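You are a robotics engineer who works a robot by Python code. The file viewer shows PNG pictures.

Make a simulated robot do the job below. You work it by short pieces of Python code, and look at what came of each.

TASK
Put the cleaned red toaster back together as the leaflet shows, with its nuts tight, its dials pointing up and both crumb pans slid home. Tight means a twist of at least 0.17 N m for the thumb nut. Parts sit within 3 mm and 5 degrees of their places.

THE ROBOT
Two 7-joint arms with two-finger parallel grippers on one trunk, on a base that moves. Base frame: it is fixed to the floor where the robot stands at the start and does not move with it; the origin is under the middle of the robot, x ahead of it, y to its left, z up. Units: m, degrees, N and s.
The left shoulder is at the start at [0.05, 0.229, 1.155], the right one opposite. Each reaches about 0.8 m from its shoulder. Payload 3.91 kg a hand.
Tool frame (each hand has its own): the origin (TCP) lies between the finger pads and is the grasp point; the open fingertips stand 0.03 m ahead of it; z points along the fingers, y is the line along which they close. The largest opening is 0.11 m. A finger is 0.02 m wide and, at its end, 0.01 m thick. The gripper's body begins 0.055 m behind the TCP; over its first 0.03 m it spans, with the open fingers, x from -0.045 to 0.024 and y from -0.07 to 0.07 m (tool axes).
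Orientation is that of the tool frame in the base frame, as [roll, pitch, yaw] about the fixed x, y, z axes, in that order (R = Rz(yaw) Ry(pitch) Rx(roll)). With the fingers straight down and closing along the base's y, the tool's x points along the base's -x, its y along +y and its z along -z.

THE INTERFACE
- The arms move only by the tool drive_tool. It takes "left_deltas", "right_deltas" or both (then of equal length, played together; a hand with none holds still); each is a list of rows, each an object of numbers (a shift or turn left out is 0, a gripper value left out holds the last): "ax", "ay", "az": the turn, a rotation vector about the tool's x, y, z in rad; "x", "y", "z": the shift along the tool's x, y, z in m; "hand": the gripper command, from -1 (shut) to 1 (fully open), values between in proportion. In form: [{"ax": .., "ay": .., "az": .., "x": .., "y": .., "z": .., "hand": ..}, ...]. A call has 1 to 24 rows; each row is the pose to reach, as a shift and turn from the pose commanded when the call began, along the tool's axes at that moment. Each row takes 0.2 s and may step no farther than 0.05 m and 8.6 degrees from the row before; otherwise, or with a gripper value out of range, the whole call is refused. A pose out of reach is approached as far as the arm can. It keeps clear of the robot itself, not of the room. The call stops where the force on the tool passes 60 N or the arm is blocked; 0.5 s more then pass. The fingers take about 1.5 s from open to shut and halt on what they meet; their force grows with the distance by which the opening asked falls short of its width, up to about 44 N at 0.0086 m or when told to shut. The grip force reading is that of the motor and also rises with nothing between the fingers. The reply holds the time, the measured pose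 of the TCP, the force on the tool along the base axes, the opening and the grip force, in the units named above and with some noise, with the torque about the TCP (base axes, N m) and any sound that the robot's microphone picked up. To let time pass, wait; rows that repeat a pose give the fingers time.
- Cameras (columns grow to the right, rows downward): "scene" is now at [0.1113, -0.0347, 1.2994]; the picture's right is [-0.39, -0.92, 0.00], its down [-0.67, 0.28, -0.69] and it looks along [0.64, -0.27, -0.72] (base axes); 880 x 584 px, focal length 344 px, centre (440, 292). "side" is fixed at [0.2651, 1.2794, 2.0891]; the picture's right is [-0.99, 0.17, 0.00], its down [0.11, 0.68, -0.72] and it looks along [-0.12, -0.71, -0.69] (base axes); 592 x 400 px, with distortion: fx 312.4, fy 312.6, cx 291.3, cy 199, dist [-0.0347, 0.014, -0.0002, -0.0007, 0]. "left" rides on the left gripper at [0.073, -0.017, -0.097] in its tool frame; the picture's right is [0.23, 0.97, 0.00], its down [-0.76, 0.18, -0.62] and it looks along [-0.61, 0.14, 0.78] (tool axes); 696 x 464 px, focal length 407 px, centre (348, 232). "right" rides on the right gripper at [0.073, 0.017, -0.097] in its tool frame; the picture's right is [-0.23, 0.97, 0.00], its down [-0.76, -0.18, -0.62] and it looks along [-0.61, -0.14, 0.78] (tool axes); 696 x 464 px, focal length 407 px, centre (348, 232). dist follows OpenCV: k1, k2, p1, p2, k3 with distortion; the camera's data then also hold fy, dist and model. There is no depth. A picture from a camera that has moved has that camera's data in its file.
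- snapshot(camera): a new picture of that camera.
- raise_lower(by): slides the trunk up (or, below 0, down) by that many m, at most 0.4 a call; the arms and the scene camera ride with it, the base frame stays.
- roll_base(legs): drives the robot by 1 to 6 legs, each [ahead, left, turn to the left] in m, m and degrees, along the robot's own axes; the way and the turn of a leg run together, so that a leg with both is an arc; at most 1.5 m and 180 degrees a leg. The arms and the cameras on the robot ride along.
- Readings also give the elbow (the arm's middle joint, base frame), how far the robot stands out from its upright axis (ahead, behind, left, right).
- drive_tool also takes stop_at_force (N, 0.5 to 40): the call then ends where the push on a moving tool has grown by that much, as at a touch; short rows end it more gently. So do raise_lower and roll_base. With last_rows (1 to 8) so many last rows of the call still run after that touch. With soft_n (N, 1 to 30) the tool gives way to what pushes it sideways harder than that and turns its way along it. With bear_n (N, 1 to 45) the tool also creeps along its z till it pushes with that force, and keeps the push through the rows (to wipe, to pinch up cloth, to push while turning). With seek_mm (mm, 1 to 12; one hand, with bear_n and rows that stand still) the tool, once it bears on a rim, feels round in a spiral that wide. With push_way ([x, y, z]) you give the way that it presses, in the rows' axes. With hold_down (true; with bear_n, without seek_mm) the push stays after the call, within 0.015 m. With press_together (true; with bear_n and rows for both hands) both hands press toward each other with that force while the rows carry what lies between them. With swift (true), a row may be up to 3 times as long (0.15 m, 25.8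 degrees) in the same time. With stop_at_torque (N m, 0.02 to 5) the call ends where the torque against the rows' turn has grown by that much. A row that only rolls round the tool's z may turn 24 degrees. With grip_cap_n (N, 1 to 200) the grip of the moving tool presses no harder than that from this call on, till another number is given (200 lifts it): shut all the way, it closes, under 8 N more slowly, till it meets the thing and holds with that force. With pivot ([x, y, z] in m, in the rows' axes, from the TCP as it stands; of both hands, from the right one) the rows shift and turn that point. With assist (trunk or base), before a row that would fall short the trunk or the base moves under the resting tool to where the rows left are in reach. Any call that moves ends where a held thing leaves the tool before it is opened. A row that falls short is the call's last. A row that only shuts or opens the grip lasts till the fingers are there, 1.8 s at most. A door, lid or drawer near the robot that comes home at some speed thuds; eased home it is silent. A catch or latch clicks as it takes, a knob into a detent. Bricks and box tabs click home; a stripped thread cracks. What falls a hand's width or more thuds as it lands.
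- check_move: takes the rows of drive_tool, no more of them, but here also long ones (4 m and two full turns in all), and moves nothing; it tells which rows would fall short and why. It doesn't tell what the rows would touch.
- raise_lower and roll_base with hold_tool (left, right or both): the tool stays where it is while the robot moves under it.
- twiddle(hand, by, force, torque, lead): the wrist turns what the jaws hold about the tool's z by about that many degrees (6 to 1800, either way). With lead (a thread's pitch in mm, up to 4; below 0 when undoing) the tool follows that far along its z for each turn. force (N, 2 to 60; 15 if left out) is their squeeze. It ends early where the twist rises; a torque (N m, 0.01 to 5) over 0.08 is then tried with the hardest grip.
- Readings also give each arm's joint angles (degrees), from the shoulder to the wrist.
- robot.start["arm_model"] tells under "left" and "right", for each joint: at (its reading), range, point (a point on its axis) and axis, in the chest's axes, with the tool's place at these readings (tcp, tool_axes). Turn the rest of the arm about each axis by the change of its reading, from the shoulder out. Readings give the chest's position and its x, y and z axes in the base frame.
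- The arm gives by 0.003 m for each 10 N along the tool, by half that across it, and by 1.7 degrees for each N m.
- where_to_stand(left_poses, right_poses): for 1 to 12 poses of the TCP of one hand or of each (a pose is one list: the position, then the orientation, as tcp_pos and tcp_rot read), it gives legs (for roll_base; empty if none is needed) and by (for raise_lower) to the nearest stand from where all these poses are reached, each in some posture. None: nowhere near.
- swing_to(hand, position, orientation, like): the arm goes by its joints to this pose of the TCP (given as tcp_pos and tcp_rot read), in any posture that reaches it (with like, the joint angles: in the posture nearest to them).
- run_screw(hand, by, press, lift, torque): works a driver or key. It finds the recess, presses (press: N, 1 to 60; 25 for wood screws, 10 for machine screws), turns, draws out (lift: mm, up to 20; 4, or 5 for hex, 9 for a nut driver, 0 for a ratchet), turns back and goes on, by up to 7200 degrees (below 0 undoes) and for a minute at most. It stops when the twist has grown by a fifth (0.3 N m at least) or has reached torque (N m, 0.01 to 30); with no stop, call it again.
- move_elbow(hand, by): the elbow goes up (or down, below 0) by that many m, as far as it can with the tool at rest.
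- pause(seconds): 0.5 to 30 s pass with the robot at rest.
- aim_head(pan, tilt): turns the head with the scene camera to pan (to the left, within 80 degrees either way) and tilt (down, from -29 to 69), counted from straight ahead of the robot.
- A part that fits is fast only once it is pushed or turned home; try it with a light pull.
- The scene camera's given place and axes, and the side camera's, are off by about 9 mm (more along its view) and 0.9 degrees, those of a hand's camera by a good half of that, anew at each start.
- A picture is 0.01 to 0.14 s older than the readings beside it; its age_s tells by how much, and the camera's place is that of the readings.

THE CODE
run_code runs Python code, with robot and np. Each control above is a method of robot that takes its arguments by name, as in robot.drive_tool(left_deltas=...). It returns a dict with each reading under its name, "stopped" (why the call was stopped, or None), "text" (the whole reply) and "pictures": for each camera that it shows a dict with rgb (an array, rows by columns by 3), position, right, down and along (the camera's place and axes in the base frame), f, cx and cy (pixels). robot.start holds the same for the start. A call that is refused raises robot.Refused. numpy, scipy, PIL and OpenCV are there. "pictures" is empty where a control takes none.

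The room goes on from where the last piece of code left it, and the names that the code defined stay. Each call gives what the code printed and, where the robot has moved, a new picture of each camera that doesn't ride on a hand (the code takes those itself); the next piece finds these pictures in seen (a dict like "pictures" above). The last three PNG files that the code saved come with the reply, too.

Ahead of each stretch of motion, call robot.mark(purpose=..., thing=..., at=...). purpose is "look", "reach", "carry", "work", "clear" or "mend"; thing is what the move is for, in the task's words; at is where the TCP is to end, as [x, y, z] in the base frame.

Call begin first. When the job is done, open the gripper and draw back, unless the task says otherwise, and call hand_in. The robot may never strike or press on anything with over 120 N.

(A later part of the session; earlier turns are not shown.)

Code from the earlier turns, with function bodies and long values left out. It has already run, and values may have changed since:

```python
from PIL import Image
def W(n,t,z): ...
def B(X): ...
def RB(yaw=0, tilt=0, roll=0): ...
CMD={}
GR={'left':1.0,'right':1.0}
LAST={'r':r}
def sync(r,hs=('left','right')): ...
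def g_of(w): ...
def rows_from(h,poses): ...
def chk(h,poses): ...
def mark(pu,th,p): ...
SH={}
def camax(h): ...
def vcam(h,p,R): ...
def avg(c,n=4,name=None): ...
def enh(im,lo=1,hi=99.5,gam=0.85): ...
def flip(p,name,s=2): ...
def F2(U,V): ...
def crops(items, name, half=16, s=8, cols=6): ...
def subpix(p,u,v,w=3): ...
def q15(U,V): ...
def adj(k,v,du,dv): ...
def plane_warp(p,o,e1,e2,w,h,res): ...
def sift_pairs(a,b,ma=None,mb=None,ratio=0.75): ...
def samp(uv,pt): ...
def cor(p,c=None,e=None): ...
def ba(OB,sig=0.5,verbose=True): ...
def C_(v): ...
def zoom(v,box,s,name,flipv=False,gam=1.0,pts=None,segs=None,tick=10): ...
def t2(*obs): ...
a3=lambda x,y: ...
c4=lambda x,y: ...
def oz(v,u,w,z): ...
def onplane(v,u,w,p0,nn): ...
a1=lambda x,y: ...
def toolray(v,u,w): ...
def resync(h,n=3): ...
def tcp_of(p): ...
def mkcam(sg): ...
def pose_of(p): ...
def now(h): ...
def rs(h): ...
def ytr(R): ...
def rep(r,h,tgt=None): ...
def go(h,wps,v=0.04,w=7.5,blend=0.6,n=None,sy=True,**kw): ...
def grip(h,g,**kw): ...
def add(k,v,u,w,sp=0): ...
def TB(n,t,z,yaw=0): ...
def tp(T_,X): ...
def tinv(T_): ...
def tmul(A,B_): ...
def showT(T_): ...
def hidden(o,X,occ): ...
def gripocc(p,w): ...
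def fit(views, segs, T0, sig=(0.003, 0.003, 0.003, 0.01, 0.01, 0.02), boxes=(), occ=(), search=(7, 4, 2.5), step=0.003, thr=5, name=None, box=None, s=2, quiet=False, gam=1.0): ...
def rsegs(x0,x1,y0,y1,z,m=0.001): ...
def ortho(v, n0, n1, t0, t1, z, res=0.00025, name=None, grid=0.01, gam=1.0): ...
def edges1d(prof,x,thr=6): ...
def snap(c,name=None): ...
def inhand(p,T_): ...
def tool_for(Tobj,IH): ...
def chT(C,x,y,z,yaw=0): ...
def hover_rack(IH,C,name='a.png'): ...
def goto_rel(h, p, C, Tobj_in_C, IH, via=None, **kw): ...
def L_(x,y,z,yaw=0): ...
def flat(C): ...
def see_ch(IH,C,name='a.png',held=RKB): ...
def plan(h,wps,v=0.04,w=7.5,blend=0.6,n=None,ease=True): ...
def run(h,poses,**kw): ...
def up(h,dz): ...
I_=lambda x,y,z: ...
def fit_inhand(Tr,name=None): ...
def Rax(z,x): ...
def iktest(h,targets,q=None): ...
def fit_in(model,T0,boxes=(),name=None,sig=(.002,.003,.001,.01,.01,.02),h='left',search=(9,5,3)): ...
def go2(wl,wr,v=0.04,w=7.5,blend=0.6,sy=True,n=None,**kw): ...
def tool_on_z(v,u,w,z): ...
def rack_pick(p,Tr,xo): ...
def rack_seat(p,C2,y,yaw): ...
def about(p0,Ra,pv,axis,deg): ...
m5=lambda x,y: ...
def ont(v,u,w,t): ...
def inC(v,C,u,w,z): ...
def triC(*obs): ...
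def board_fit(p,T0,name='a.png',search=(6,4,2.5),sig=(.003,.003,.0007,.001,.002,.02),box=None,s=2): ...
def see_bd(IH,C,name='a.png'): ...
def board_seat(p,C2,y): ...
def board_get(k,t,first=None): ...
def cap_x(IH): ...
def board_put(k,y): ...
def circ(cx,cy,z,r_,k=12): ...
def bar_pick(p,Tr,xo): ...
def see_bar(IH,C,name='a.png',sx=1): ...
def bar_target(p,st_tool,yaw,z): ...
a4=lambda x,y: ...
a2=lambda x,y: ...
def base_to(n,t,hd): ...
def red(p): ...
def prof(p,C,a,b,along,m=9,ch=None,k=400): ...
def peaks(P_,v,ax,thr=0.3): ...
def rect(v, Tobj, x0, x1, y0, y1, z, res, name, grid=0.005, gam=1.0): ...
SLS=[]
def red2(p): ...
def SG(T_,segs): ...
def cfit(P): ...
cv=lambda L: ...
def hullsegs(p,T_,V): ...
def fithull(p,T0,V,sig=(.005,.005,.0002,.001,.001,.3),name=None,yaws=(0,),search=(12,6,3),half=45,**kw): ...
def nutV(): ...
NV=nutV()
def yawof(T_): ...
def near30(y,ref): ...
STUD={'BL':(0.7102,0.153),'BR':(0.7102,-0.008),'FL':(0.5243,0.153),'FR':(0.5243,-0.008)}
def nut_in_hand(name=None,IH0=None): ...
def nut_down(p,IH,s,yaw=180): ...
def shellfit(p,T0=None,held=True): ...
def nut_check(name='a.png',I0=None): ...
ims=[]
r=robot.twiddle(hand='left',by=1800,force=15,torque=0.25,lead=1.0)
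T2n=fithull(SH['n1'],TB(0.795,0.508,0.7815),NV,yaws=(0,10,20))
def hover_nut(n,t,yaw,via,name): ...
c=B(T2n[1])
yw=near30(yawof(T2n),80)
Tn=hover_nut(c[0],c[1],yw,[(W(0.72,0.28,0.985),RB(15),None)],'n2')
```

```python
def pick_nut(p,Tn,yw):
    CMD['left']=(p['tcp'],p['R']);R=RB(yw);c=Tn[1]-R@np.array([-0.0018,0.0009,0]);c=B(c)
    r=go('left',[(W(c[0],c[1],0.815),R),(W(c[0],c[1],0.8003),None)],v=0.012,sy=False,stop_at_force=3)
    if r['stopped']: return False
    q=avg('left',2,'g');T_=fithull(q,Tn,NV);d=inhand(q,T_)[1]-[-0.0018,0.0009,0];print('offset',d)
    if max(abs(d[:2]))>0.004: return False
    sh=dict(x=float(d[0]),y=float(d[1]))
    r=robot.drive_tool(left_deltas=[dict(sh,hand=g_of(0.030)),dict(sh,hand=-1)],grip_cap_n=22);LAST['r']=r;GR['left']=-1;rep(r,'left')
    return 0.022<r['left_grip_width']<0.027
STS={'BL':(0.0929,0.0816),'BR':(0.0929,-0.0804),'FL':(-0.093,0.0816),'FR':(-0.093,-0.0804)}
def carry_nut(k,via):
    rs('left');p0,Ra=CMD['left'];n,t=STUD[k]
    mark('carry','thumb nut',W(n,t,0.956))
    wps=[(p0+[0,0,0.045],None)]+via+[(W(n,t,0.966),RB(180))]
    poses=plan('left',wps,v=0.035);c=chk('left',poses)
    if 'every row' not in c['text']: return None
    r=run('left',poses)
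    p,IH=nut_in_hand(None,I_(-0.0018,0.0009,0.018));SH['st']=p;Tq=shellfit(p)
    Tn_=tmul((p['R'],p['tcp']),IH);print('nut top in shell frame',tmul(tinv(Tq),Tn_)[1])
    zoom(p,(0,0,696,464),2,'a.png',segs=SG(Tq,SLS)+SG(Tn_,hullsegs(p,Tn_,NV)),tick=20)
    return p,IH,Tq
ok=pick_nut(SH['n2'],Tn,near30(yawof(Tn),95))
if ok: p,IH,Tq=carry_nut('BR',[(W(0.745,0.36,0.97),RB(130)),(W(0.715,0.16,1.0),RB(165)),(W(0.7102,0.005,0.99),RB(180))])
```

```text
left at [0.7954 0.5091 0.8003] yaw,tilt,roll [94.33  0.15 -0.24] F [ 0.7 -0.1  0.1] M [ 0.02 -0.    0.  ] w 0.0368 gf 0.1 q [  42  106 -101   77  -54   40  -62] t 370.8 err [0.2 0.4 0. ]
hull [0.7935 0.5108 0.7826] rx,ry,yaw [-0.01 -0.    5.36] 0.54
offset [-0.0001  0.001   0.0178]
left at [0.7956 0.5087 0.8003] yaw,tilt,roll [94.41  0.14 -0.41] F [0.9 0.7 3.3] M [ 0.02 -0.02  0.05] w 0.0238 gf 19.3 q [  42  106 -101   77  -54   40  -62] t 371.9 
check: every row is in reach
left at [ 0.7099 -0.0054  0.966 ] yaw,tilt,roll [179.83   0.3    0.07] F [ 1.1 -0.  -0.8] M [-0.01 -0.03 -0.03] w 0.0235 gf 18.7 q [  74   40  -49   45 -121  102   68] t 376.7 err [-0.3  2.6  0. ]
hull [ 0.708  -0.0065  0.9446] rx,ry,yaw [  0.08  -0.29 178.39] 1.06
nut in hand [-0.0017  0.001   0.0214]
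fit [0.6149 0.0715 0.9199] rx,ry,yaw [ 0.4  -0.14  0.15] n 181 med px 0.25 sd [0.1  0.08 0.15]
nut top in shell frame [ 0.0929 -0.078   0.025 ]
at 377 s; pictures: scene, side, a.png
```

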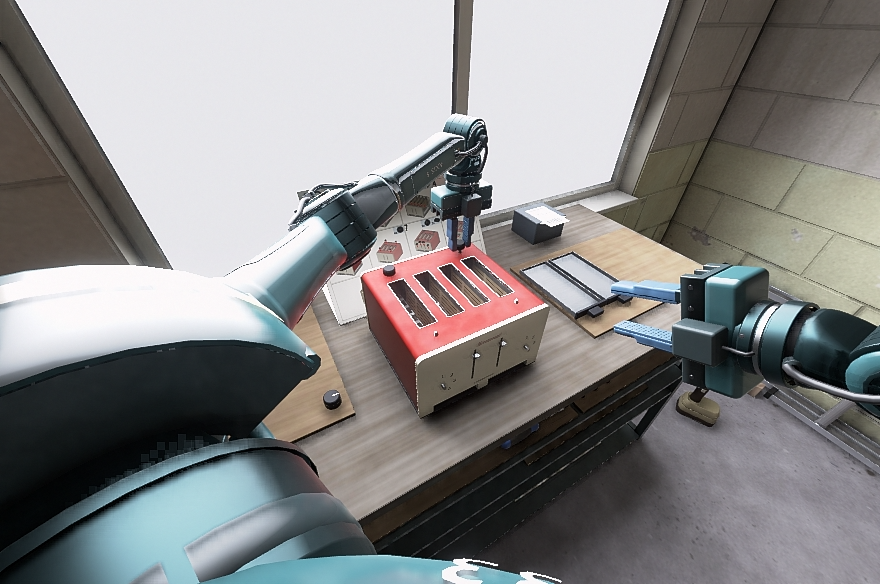

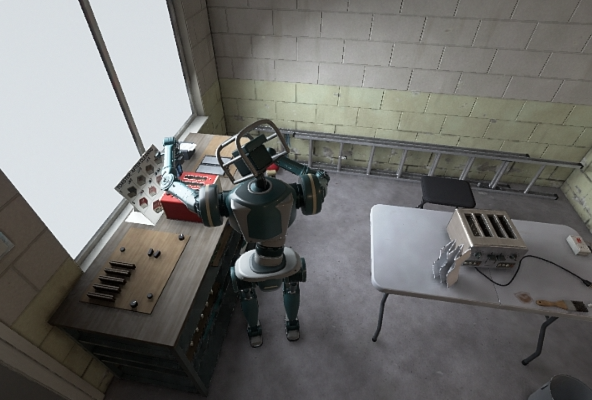

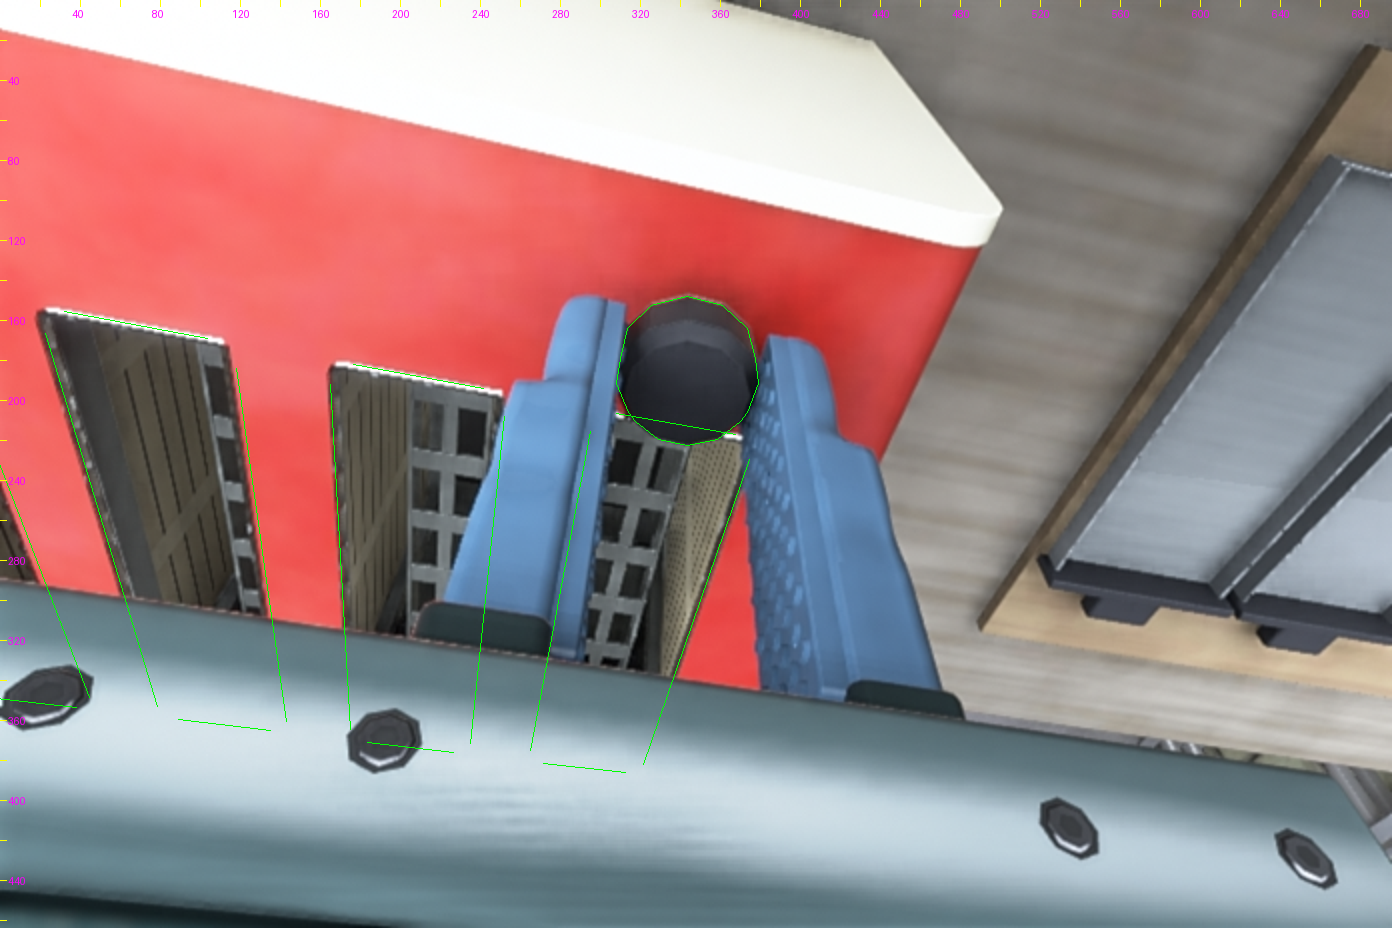

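```python
pr=avg('right',8,'r9');ps=avg('scene',6,'sc11')
zoom('r9',(260,0,330,50),12,'a.png',gam=0.7,tick=5)
zoom('sc11',(440,225,480,265),20,'b.png',gam=0.7,tick=5)
ims=[]
for v in('st2','st'):
    zoom(v,(290,135,400,235),6,'c.png',gam=0.6);ims.append(np.array(Image.open('c.png')))
Image.fromarray(np.hstack(ims)).save('c.png')
```

```text
at 377 s; pictures: a.png, b.png, c.png
```

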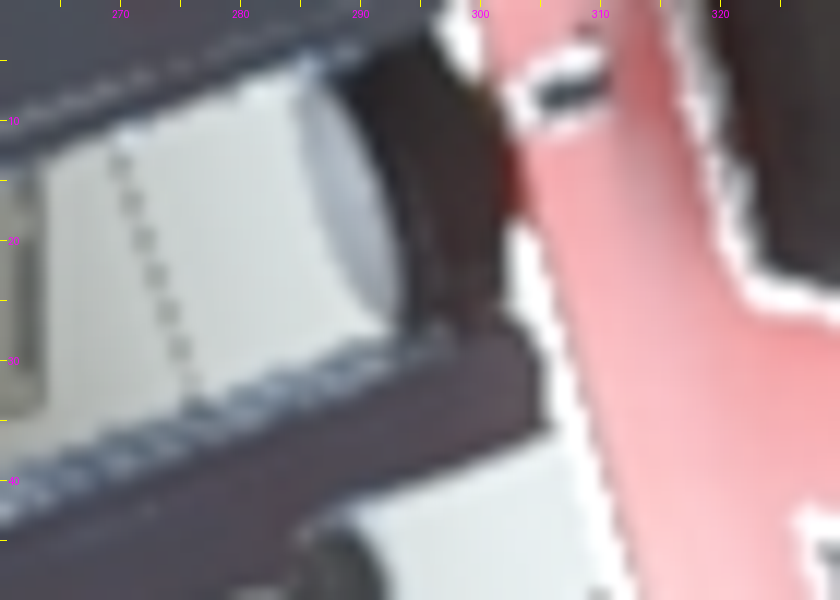

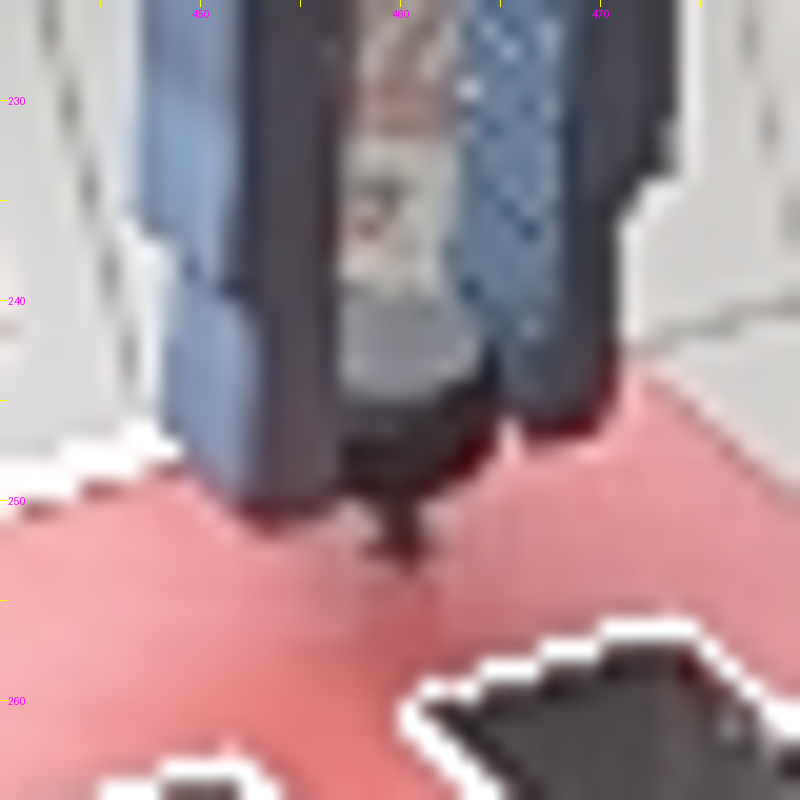

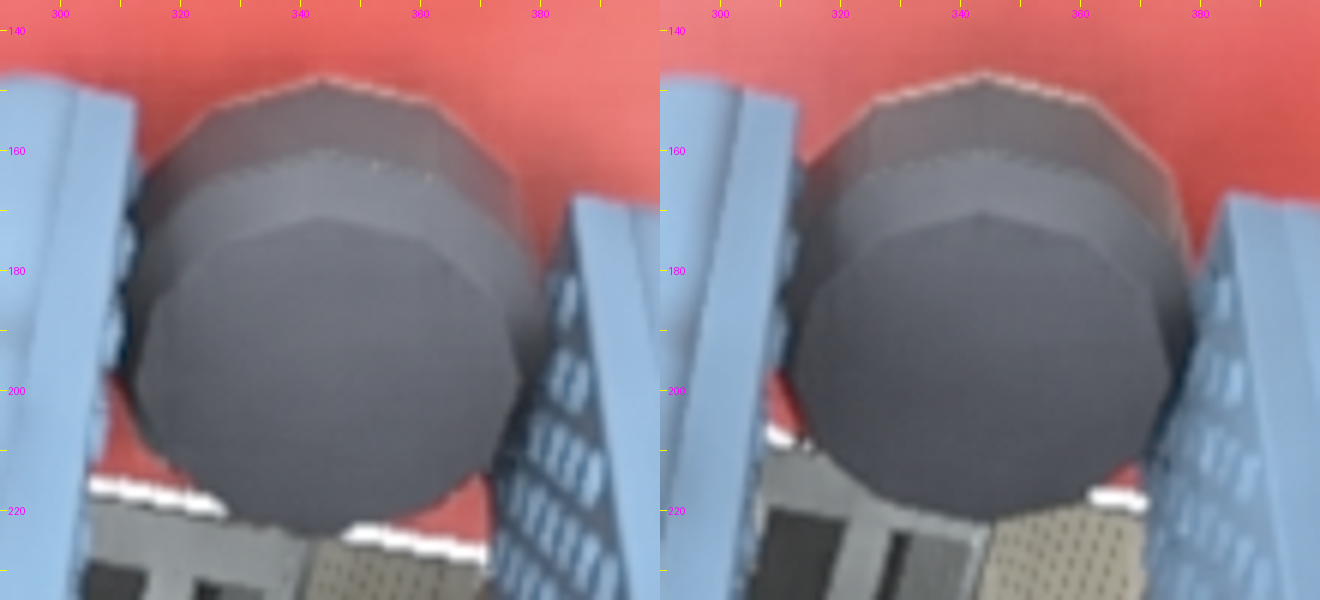

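```python
def nut_down(k,p,IH,Tq):
    CMD['left']=(p['tcp'],p['R']);R=RB(180)
    x,y=STS[k];s=B(tp(Tq,np.array([[x-0.0012,y-0.0006,0]]))[0])
    off=R@IH[1]
    a=W(s[0],s[1],s[2]+0.0225)-off;b=W(s[0],s[1],s[2]+0.0155)-off
    r=go('left',[(a,R),(b,R)],v=0.004,sy=False,stop_at_force=4,blend=0.2)
    p,IH2=nut_in_hand(None,IH);Tq=shellfit(p);d=tmul(tinv(Tq),tmul((p['R'],p['tcp']),IH2))[1];print('nut top in shell frame',d,'aim',x-0.0012,y-0.0006)
    zoom(p,(240,60,460,260),4,'a.png')
    return d
IH=(IH[0],np.array([-0.0013,0.001,0.0207]))
d=nut_down('BR',SH['st'],IH,Tq)
```

```text
left at [ 0.7093 -0.0093  0.9607] yaw,tilt,roll [-179.75   -0.1    -0.25] F [ 0.3 -0.1  0.5] M [-0.    0.03  0.  ] w 0.0235 gf 18.0 q [  73   39  -49   45 -121  101   69] t 377.9 err [ 1.2 -1.   4.9]
  > stopped in row 3 (left hand): the force on the tool changed by as much as was asked; the commanded pose now lies on the row's line, as far along as the tool got
hull [ 0.7077 -0.0103  0.9393] rx,ry,yaw [ -0.25   0.1  178.48] 0.99
nut in hand [-0.0016  0.0011  0.0214]
fit [0.6163 0.0705 0.9193] rx,ry,yaw [ 0.33 -0.12  0.1 ] n 181 med px 0.18 sd [0.1  0.07 0.14]
nut top in shell frame [ 0.0913 -0.0809  0.0203] aim 0.09169999999999999 -0.081
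at 378 s; pictures: scene, side, a.png
```

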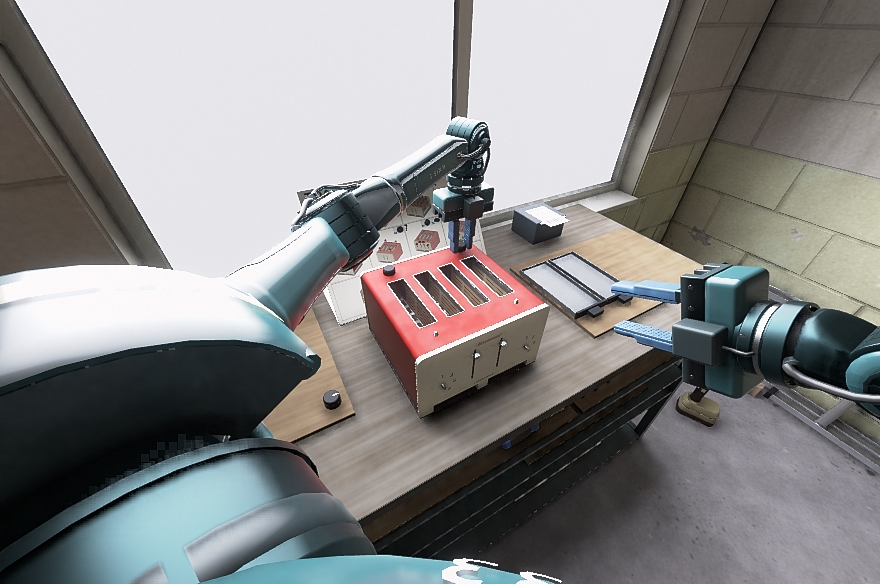

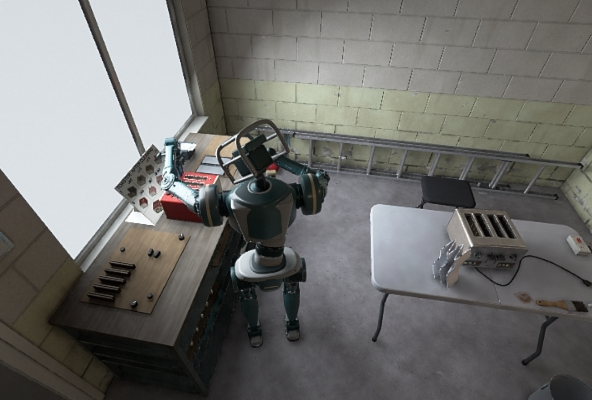

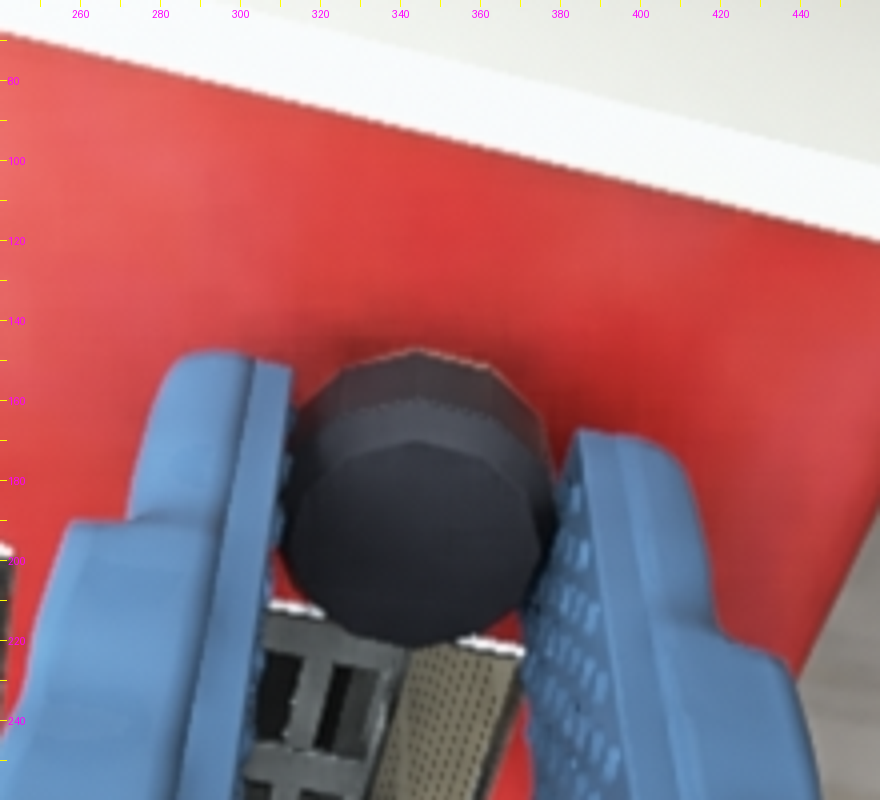

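```python
def nut_seek(k,IH):
    mark('work','thumb nut',W(*STUD[k],0.953))
    r=robot.drive_tool(left_deltas=[dict(),dict()],bear_n=6,seek_mm=2.5,grip_cap_n=25);LAST['r']=r;rep(r,'left')
    p,IH2=nut_in_hand(None,IH);Tq=shellfit(p);d=tmul(tinv(Tq),tmul((p['R'],p['tcp']),IH2))[1];print('nut top in shell frame',d)
    zoom(p,(240,60,460,260),4,'a.png');return d
d=nut_seek('BR',IH)
```

```text
left at [ 0.7097 -0.0089  0.9595] yaw,tilt,roll [179.52   0.33   0.63] F [-2.8 -1.3  1.1] M [-0.03  0.04  0.  ] w 0.0233 gf 25.6 q [  73   40  -49   45 -120  100   68] t 384.1 
  > the left tool went since the first touch: [0.0012, 0.0003, 0.0001]
  > stopped in row 2 (left hand): it sank and bears again, or is held from two sides; the commanded pose is now the measured one
hull [ 0.7081 -0.0101  0.9385] rx,ry,yaw [  0.65  -0.3  177.21] 1.01
nut in hand [-0.0014  0.001   0.0211]
fit [0.6158 0.0704 0.9197] rx,ry,yaw [ 0.35 -0.14  0.03] n 172 med px 0.23 sd [0.1  0.08 0.15]
nut top in shell frame [ 0.0923 -0.0805  0.019 ]
at 384 s; pictures: scene, side, a.png
```

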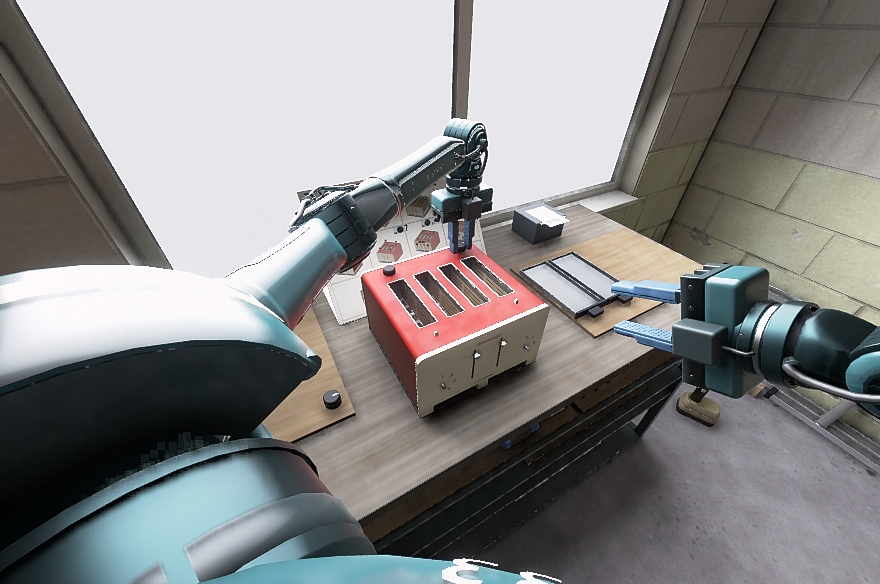

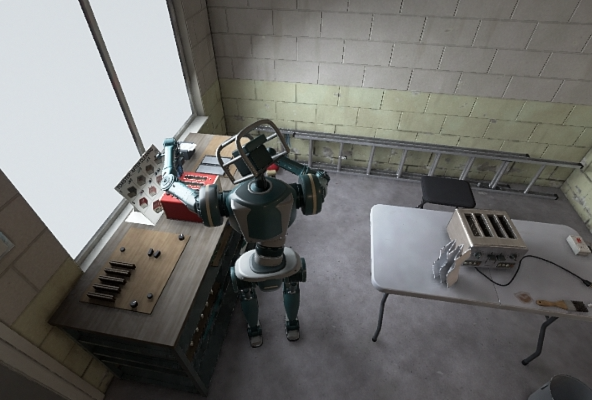

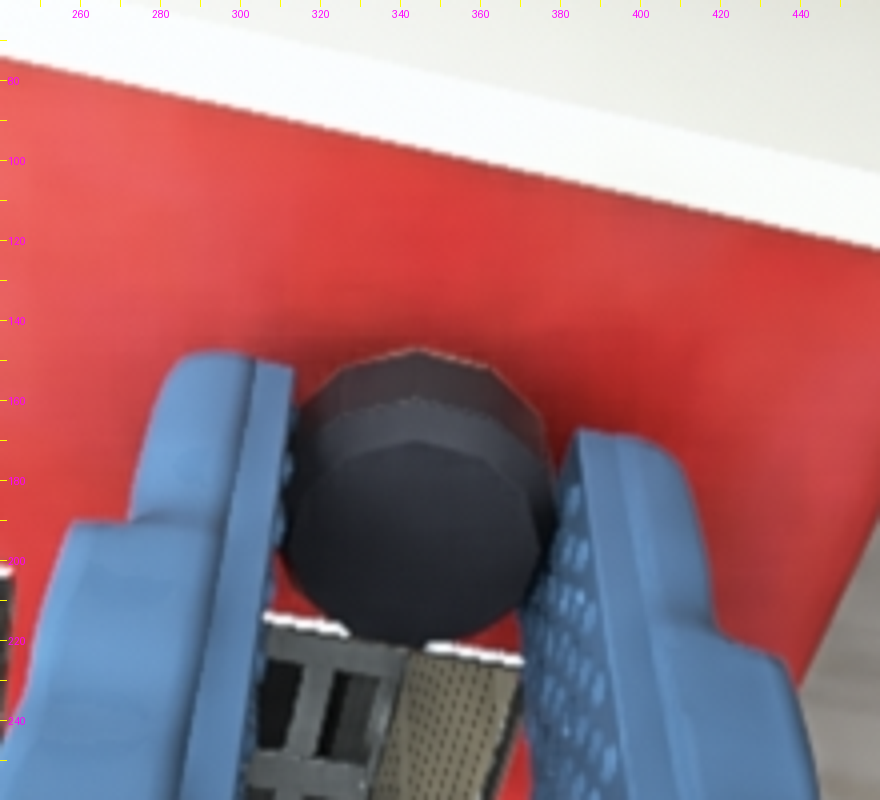

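```python
r=robot.twiddle(hand='left',by=1800,force=15,torque=0.25,lead=1.4);LAST['r']=r;rep(r,'left')
p,T_=nut_check()
```

```text
left at [ 0.7116 -0.0098  0.9559] yaw,tilt,roll [-40.99  -0.3   -0.13] F [-0.1 -0.4  0.5] M [ 0.03  0.   -0.01] w 0.0366 gf 0.1 q [  83   43  -76   43 -100   92 -150] t 443.4 
  > fingers rolled: 1120.0
  > strokes: 7
fit [0.6191 0.0705 0.9212] rx,ry,yaw [ 0.07 -0.17  0.18] n 111 med px 0.09 sd [0.12 0.13 0.31]
hull [ 0.7135 -0.0102  0.9363] rx,ry,yaw [ -0.13   0.3  -41.52] 1.06
in hand [-0.0018  0.001   0.0196] in shell [ 0.0942 -0.081   0.0149]
at 443 s; pictures: scene, side, a.png
```

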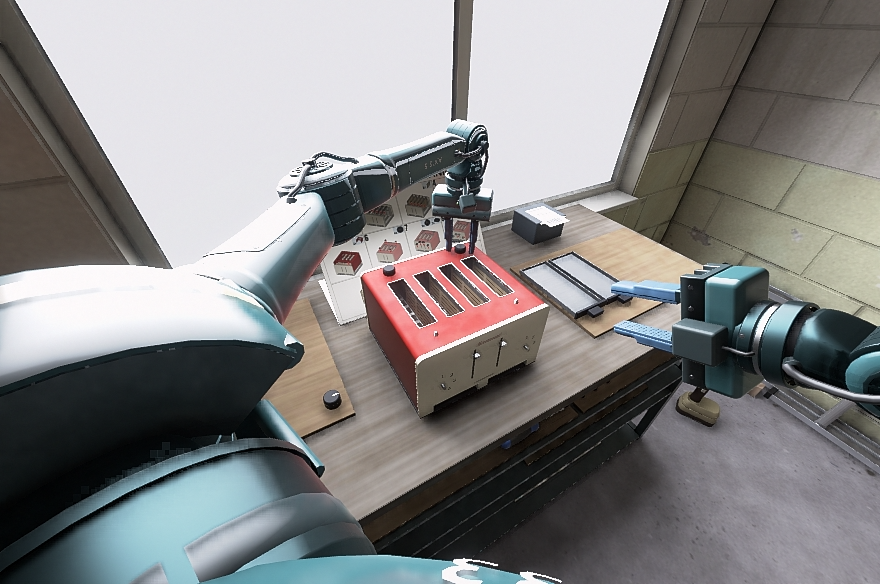

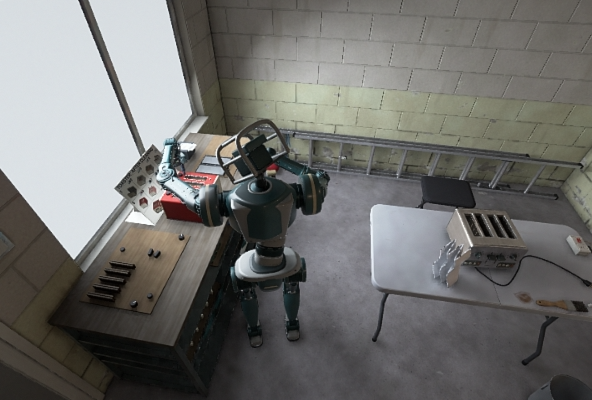

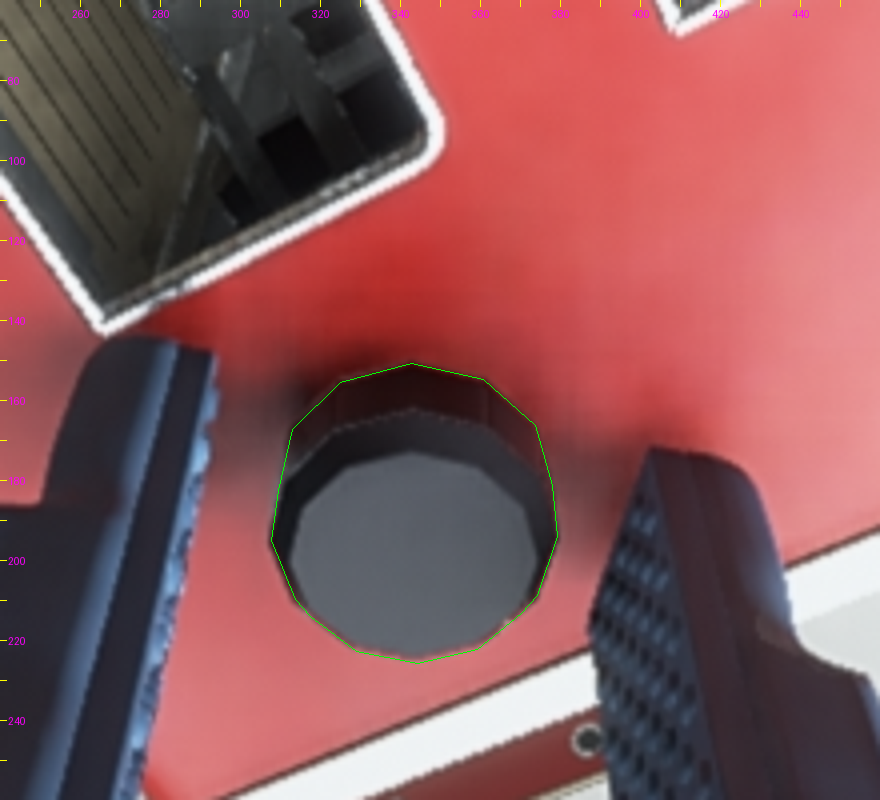

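```python
print(r['stopped'],r['text'][-120:])
r=robot.twiddle(hand='left',by=900,force=15,torque=0.25,lead=1.4);LAST['r']=r;rep(r,'left')
p,T_=nut_check()
```

```text
None 0.0073, -1.0, 0.0], [1.0, -0.0073, 0.0], [0.0, 0.0, 1.0]]
head pan, tilt: [41.9, 39.9]
fingers rolled: 1120.0
strokes: 7
left at [ 0.7103 -0.0089  0.9539] yaw,tilt,roll [128.86   1.14   0.02] F [ 0.2  0.4 -0.2] M [-0.02  0.02  0.04] w 0.0378 gf 0.0 q [  82   42  -73   42 -102   94   19] t 485.4 
  > fingers rolled: 363.0
  > strokes: 5
  > stopped: the twist at the wrist rose to the torque asked for
fit [0.616  0.0724 0.9192] rx,ry,yaw [-0.    0.    0.08] n 69 med px 0.05 sd [0.14 0.26 0.38]
hull [ 0.7082 -0.008   0.9336] rx,ry,yaw [ -0.13  -1.13 136.43] 0.66
in hand [-0.0016  0.0011  0.0203] in shell [ 0.0921 -0.0805  0.0144]
at 485 s; pictures: scene, side, a.png
```

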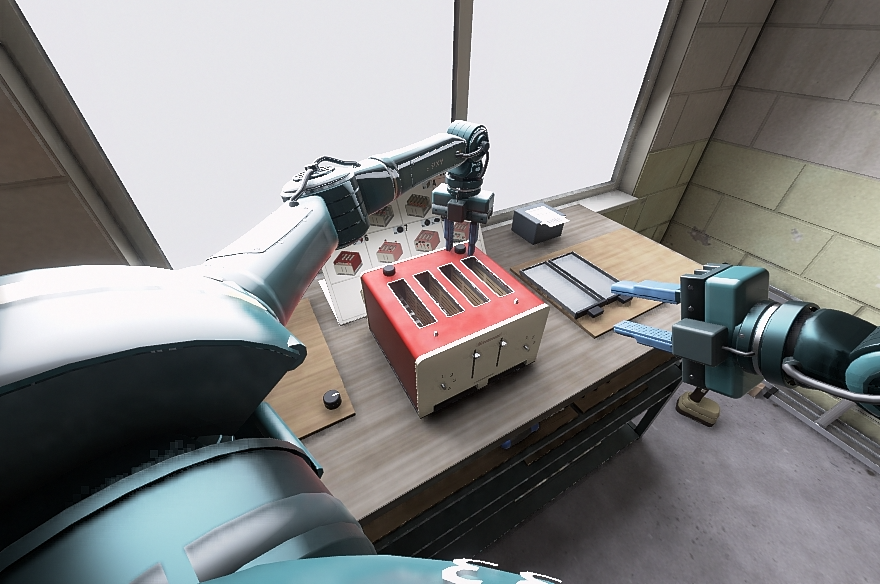

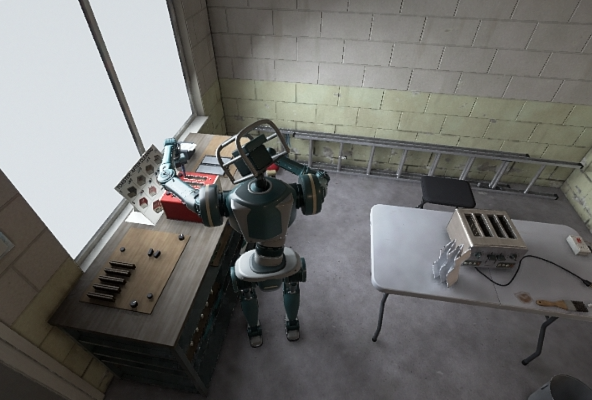

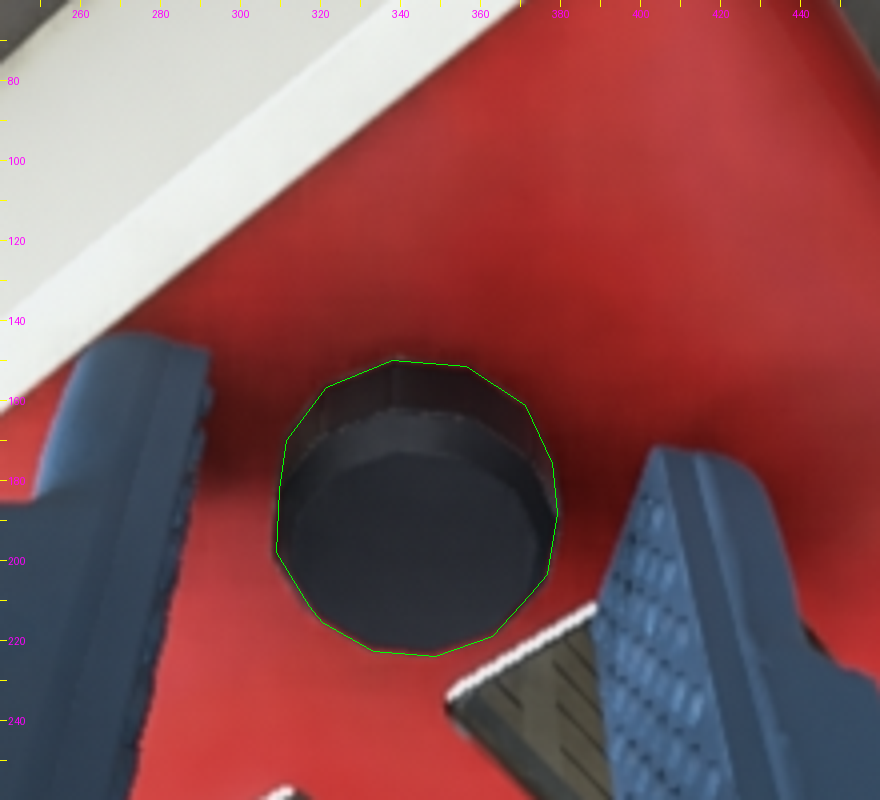

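```python
T3n=fithull(SH['l5'],TB(0.868,0.457,0.7815),NV,yaws=(0,10,20),name='c.png')
c=B(T3n[1]);yw=near30(yawof(T3n),110);print(yw)
Tn=hover_nut(c[0],c[1],yw,[(W(0.71,0.08,0.995),None,None),(W(0.735,0.33,0.985),RB(120),None)],'n3')
```

```text
hull [0.868  0.457  0.7815] rx,ry,yaw [ 0.  0. 10.] 0.41
100.0
check: every row is in reach
left at [0.8668 0.4593 0.8394] yaw,tilt,roll [100.33   0.01  -0.01] F [-0.6  0.3  0.4] M [-0.01 -0.01 -0.04] w 0.0367 gf 0.0 q [  66   98 -104   58  -65   61  -56] t 489.9 err [-1.2  2.3  1.4]
hull [0.8658 0.458  0.7822] rx,ry,yaw [-0.   -0.    7.68] 0.95
at 490 s; pictures: scene, side, c.png, a.png, b.png
```

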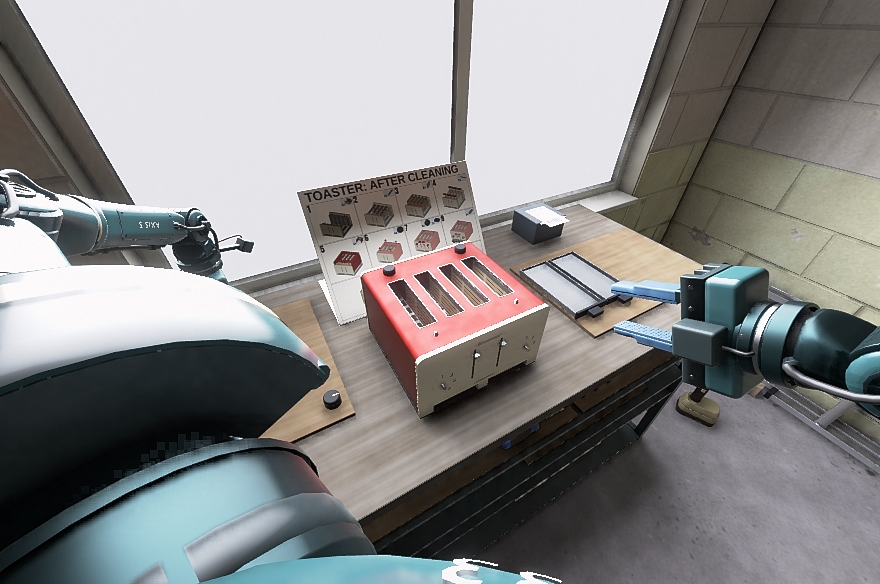

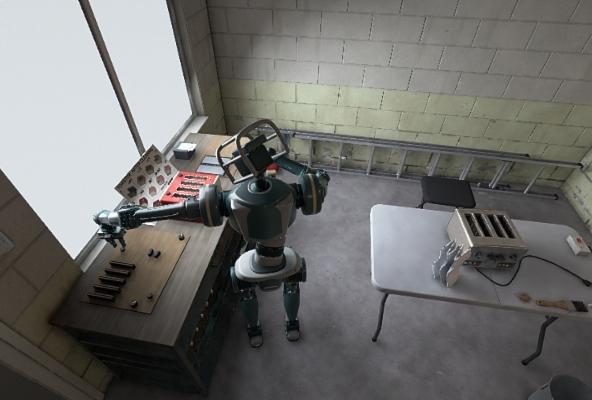

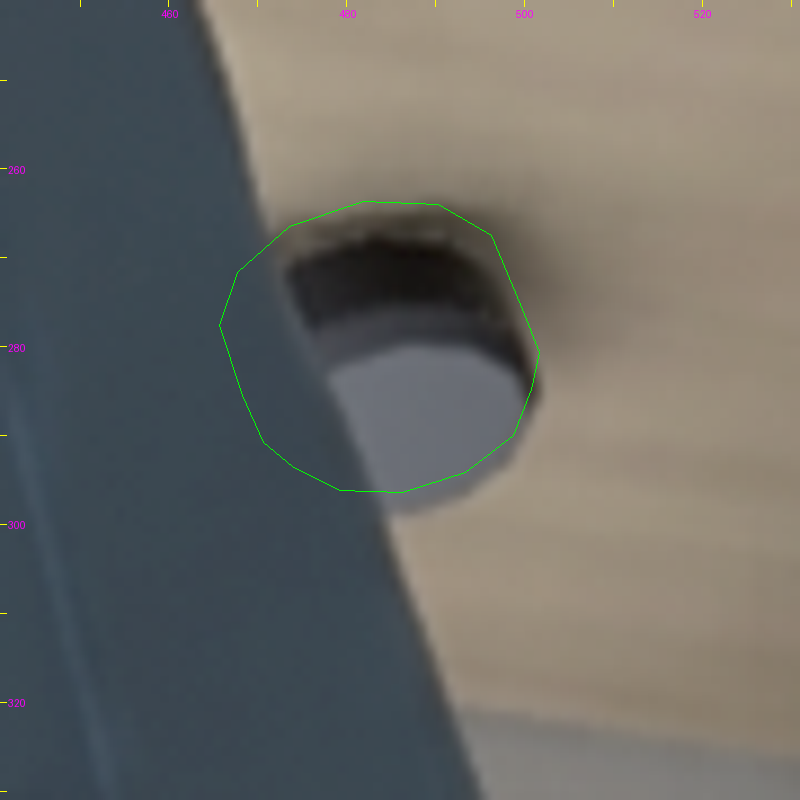

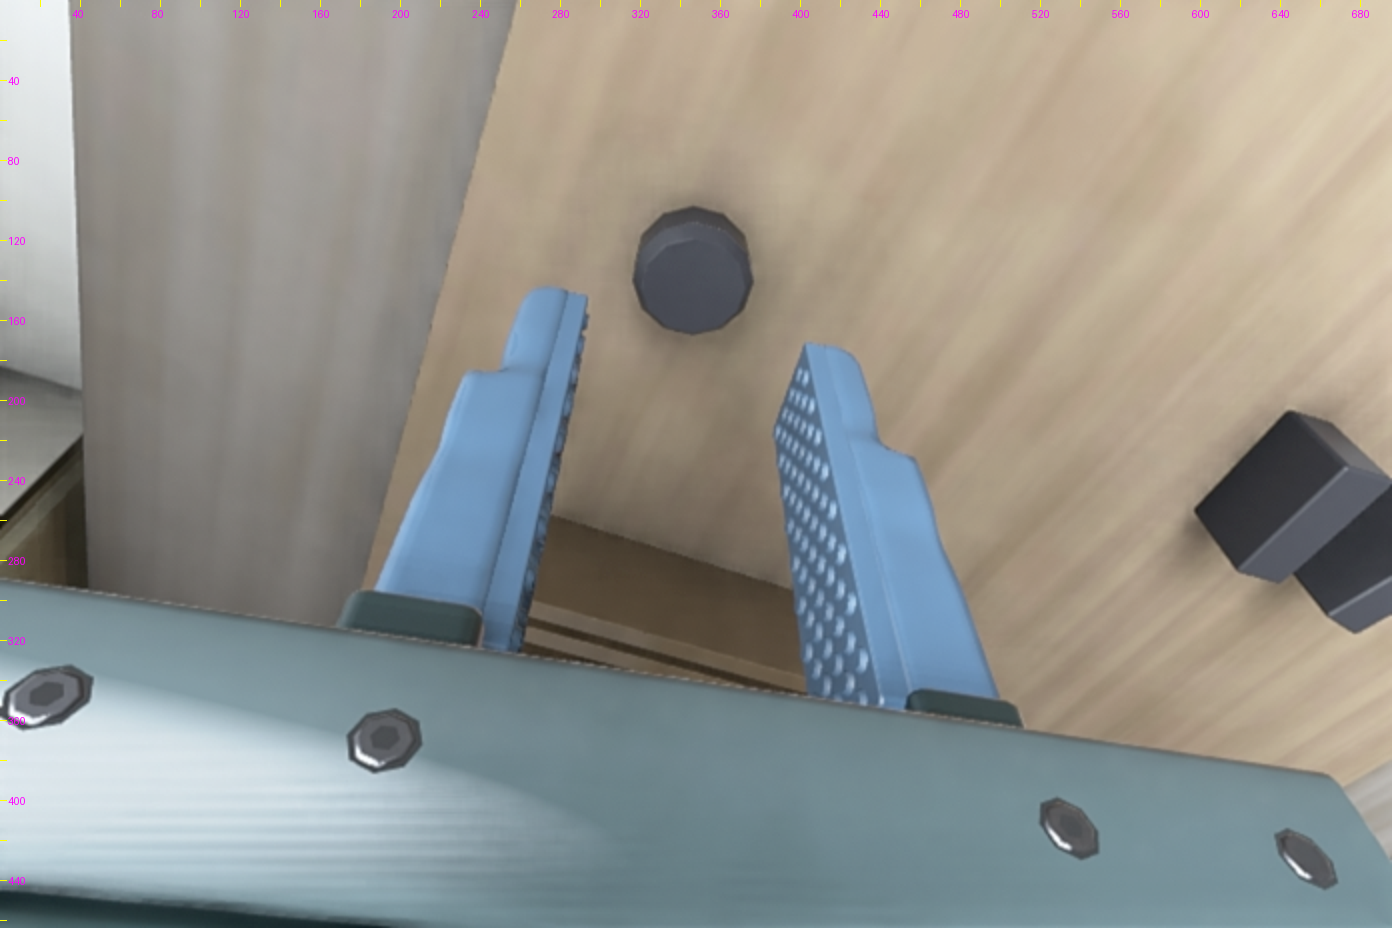

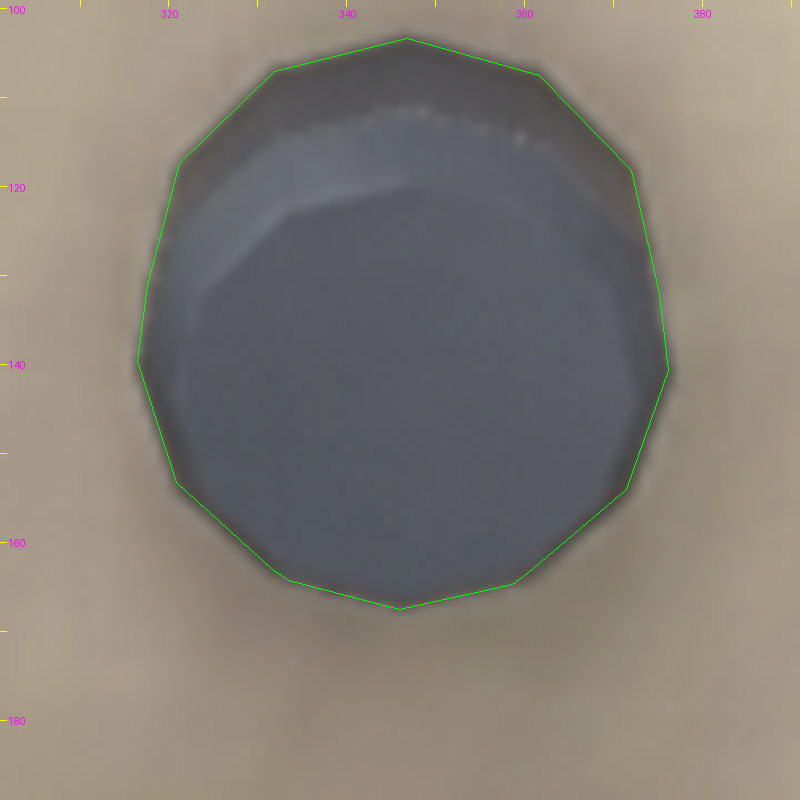

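```python
ok=pick_nut(SH['n3'],Tn,near30(yawof(Tn),100))
if ok: p,IH,Tq=carry_nut('FR',[(W(0.73,0.36,0.965),RB(125)),(W(0.62,0.17,1.0),RB(155)),(W(0.53,0.005,0.99),RB(180))])
```

```text
left at [0.8684 0.4565 0.8005] yaw,tilt,roll [97.45 -0.03  0.05] F [ 0.1  0.4 -0.1] M [-0.03  0.01 -0.01] w 0.0367 gf 0.0 q [  62   92 -110   52  -56   55  -63] t 491.9 err [1.5 0.1 0.2]
hull [0.8659 0.4589 0.7829] rx,ry,yaw [-0.01 -0.    7.95] 0.77
offset [-0.001   0.0012  0.0176]
left at [0.8671 0.4563 0.8014] yaw,tilt,roll [97.39 -0.01  0.02] F [-1.  -0.7  0.3] M [ 0.01 -0.02  0.02] w 0.0234 gf 19.7 q [  62   92 -110   53  -56   55  -62] t 492.9 
check: every row is in reach
left at [ 0.5222 -0.0075  0.9629] yaw,tilt,roll [179.93   0.07  -0.15] F [ 0.9 -0.1 -0.3] M [0.01 0.03 0.  ] w 0.0237 gf 18.6 q [  77   45  -71   84 -100   98  108] t 497.6 err [-2.1  0.5 -3.1]
hull [ 0.5196 -0.0085  0.9422] rx,ry,yaw [ -0.15  -0.07 178.66] 1.3
nut in hand [-0.0025  0.001   0.0207]
fit [0.617  0.0715 0.9204] rx,ry,yaw [0.1  0.32 0.09] n 110 med px 0.2 sd [0.09 0.11 0.3 ]
nut top in shell frame [-0.0977 -0.0798  0.0214]
at 498 s; pictures: scene, side, a.png
```

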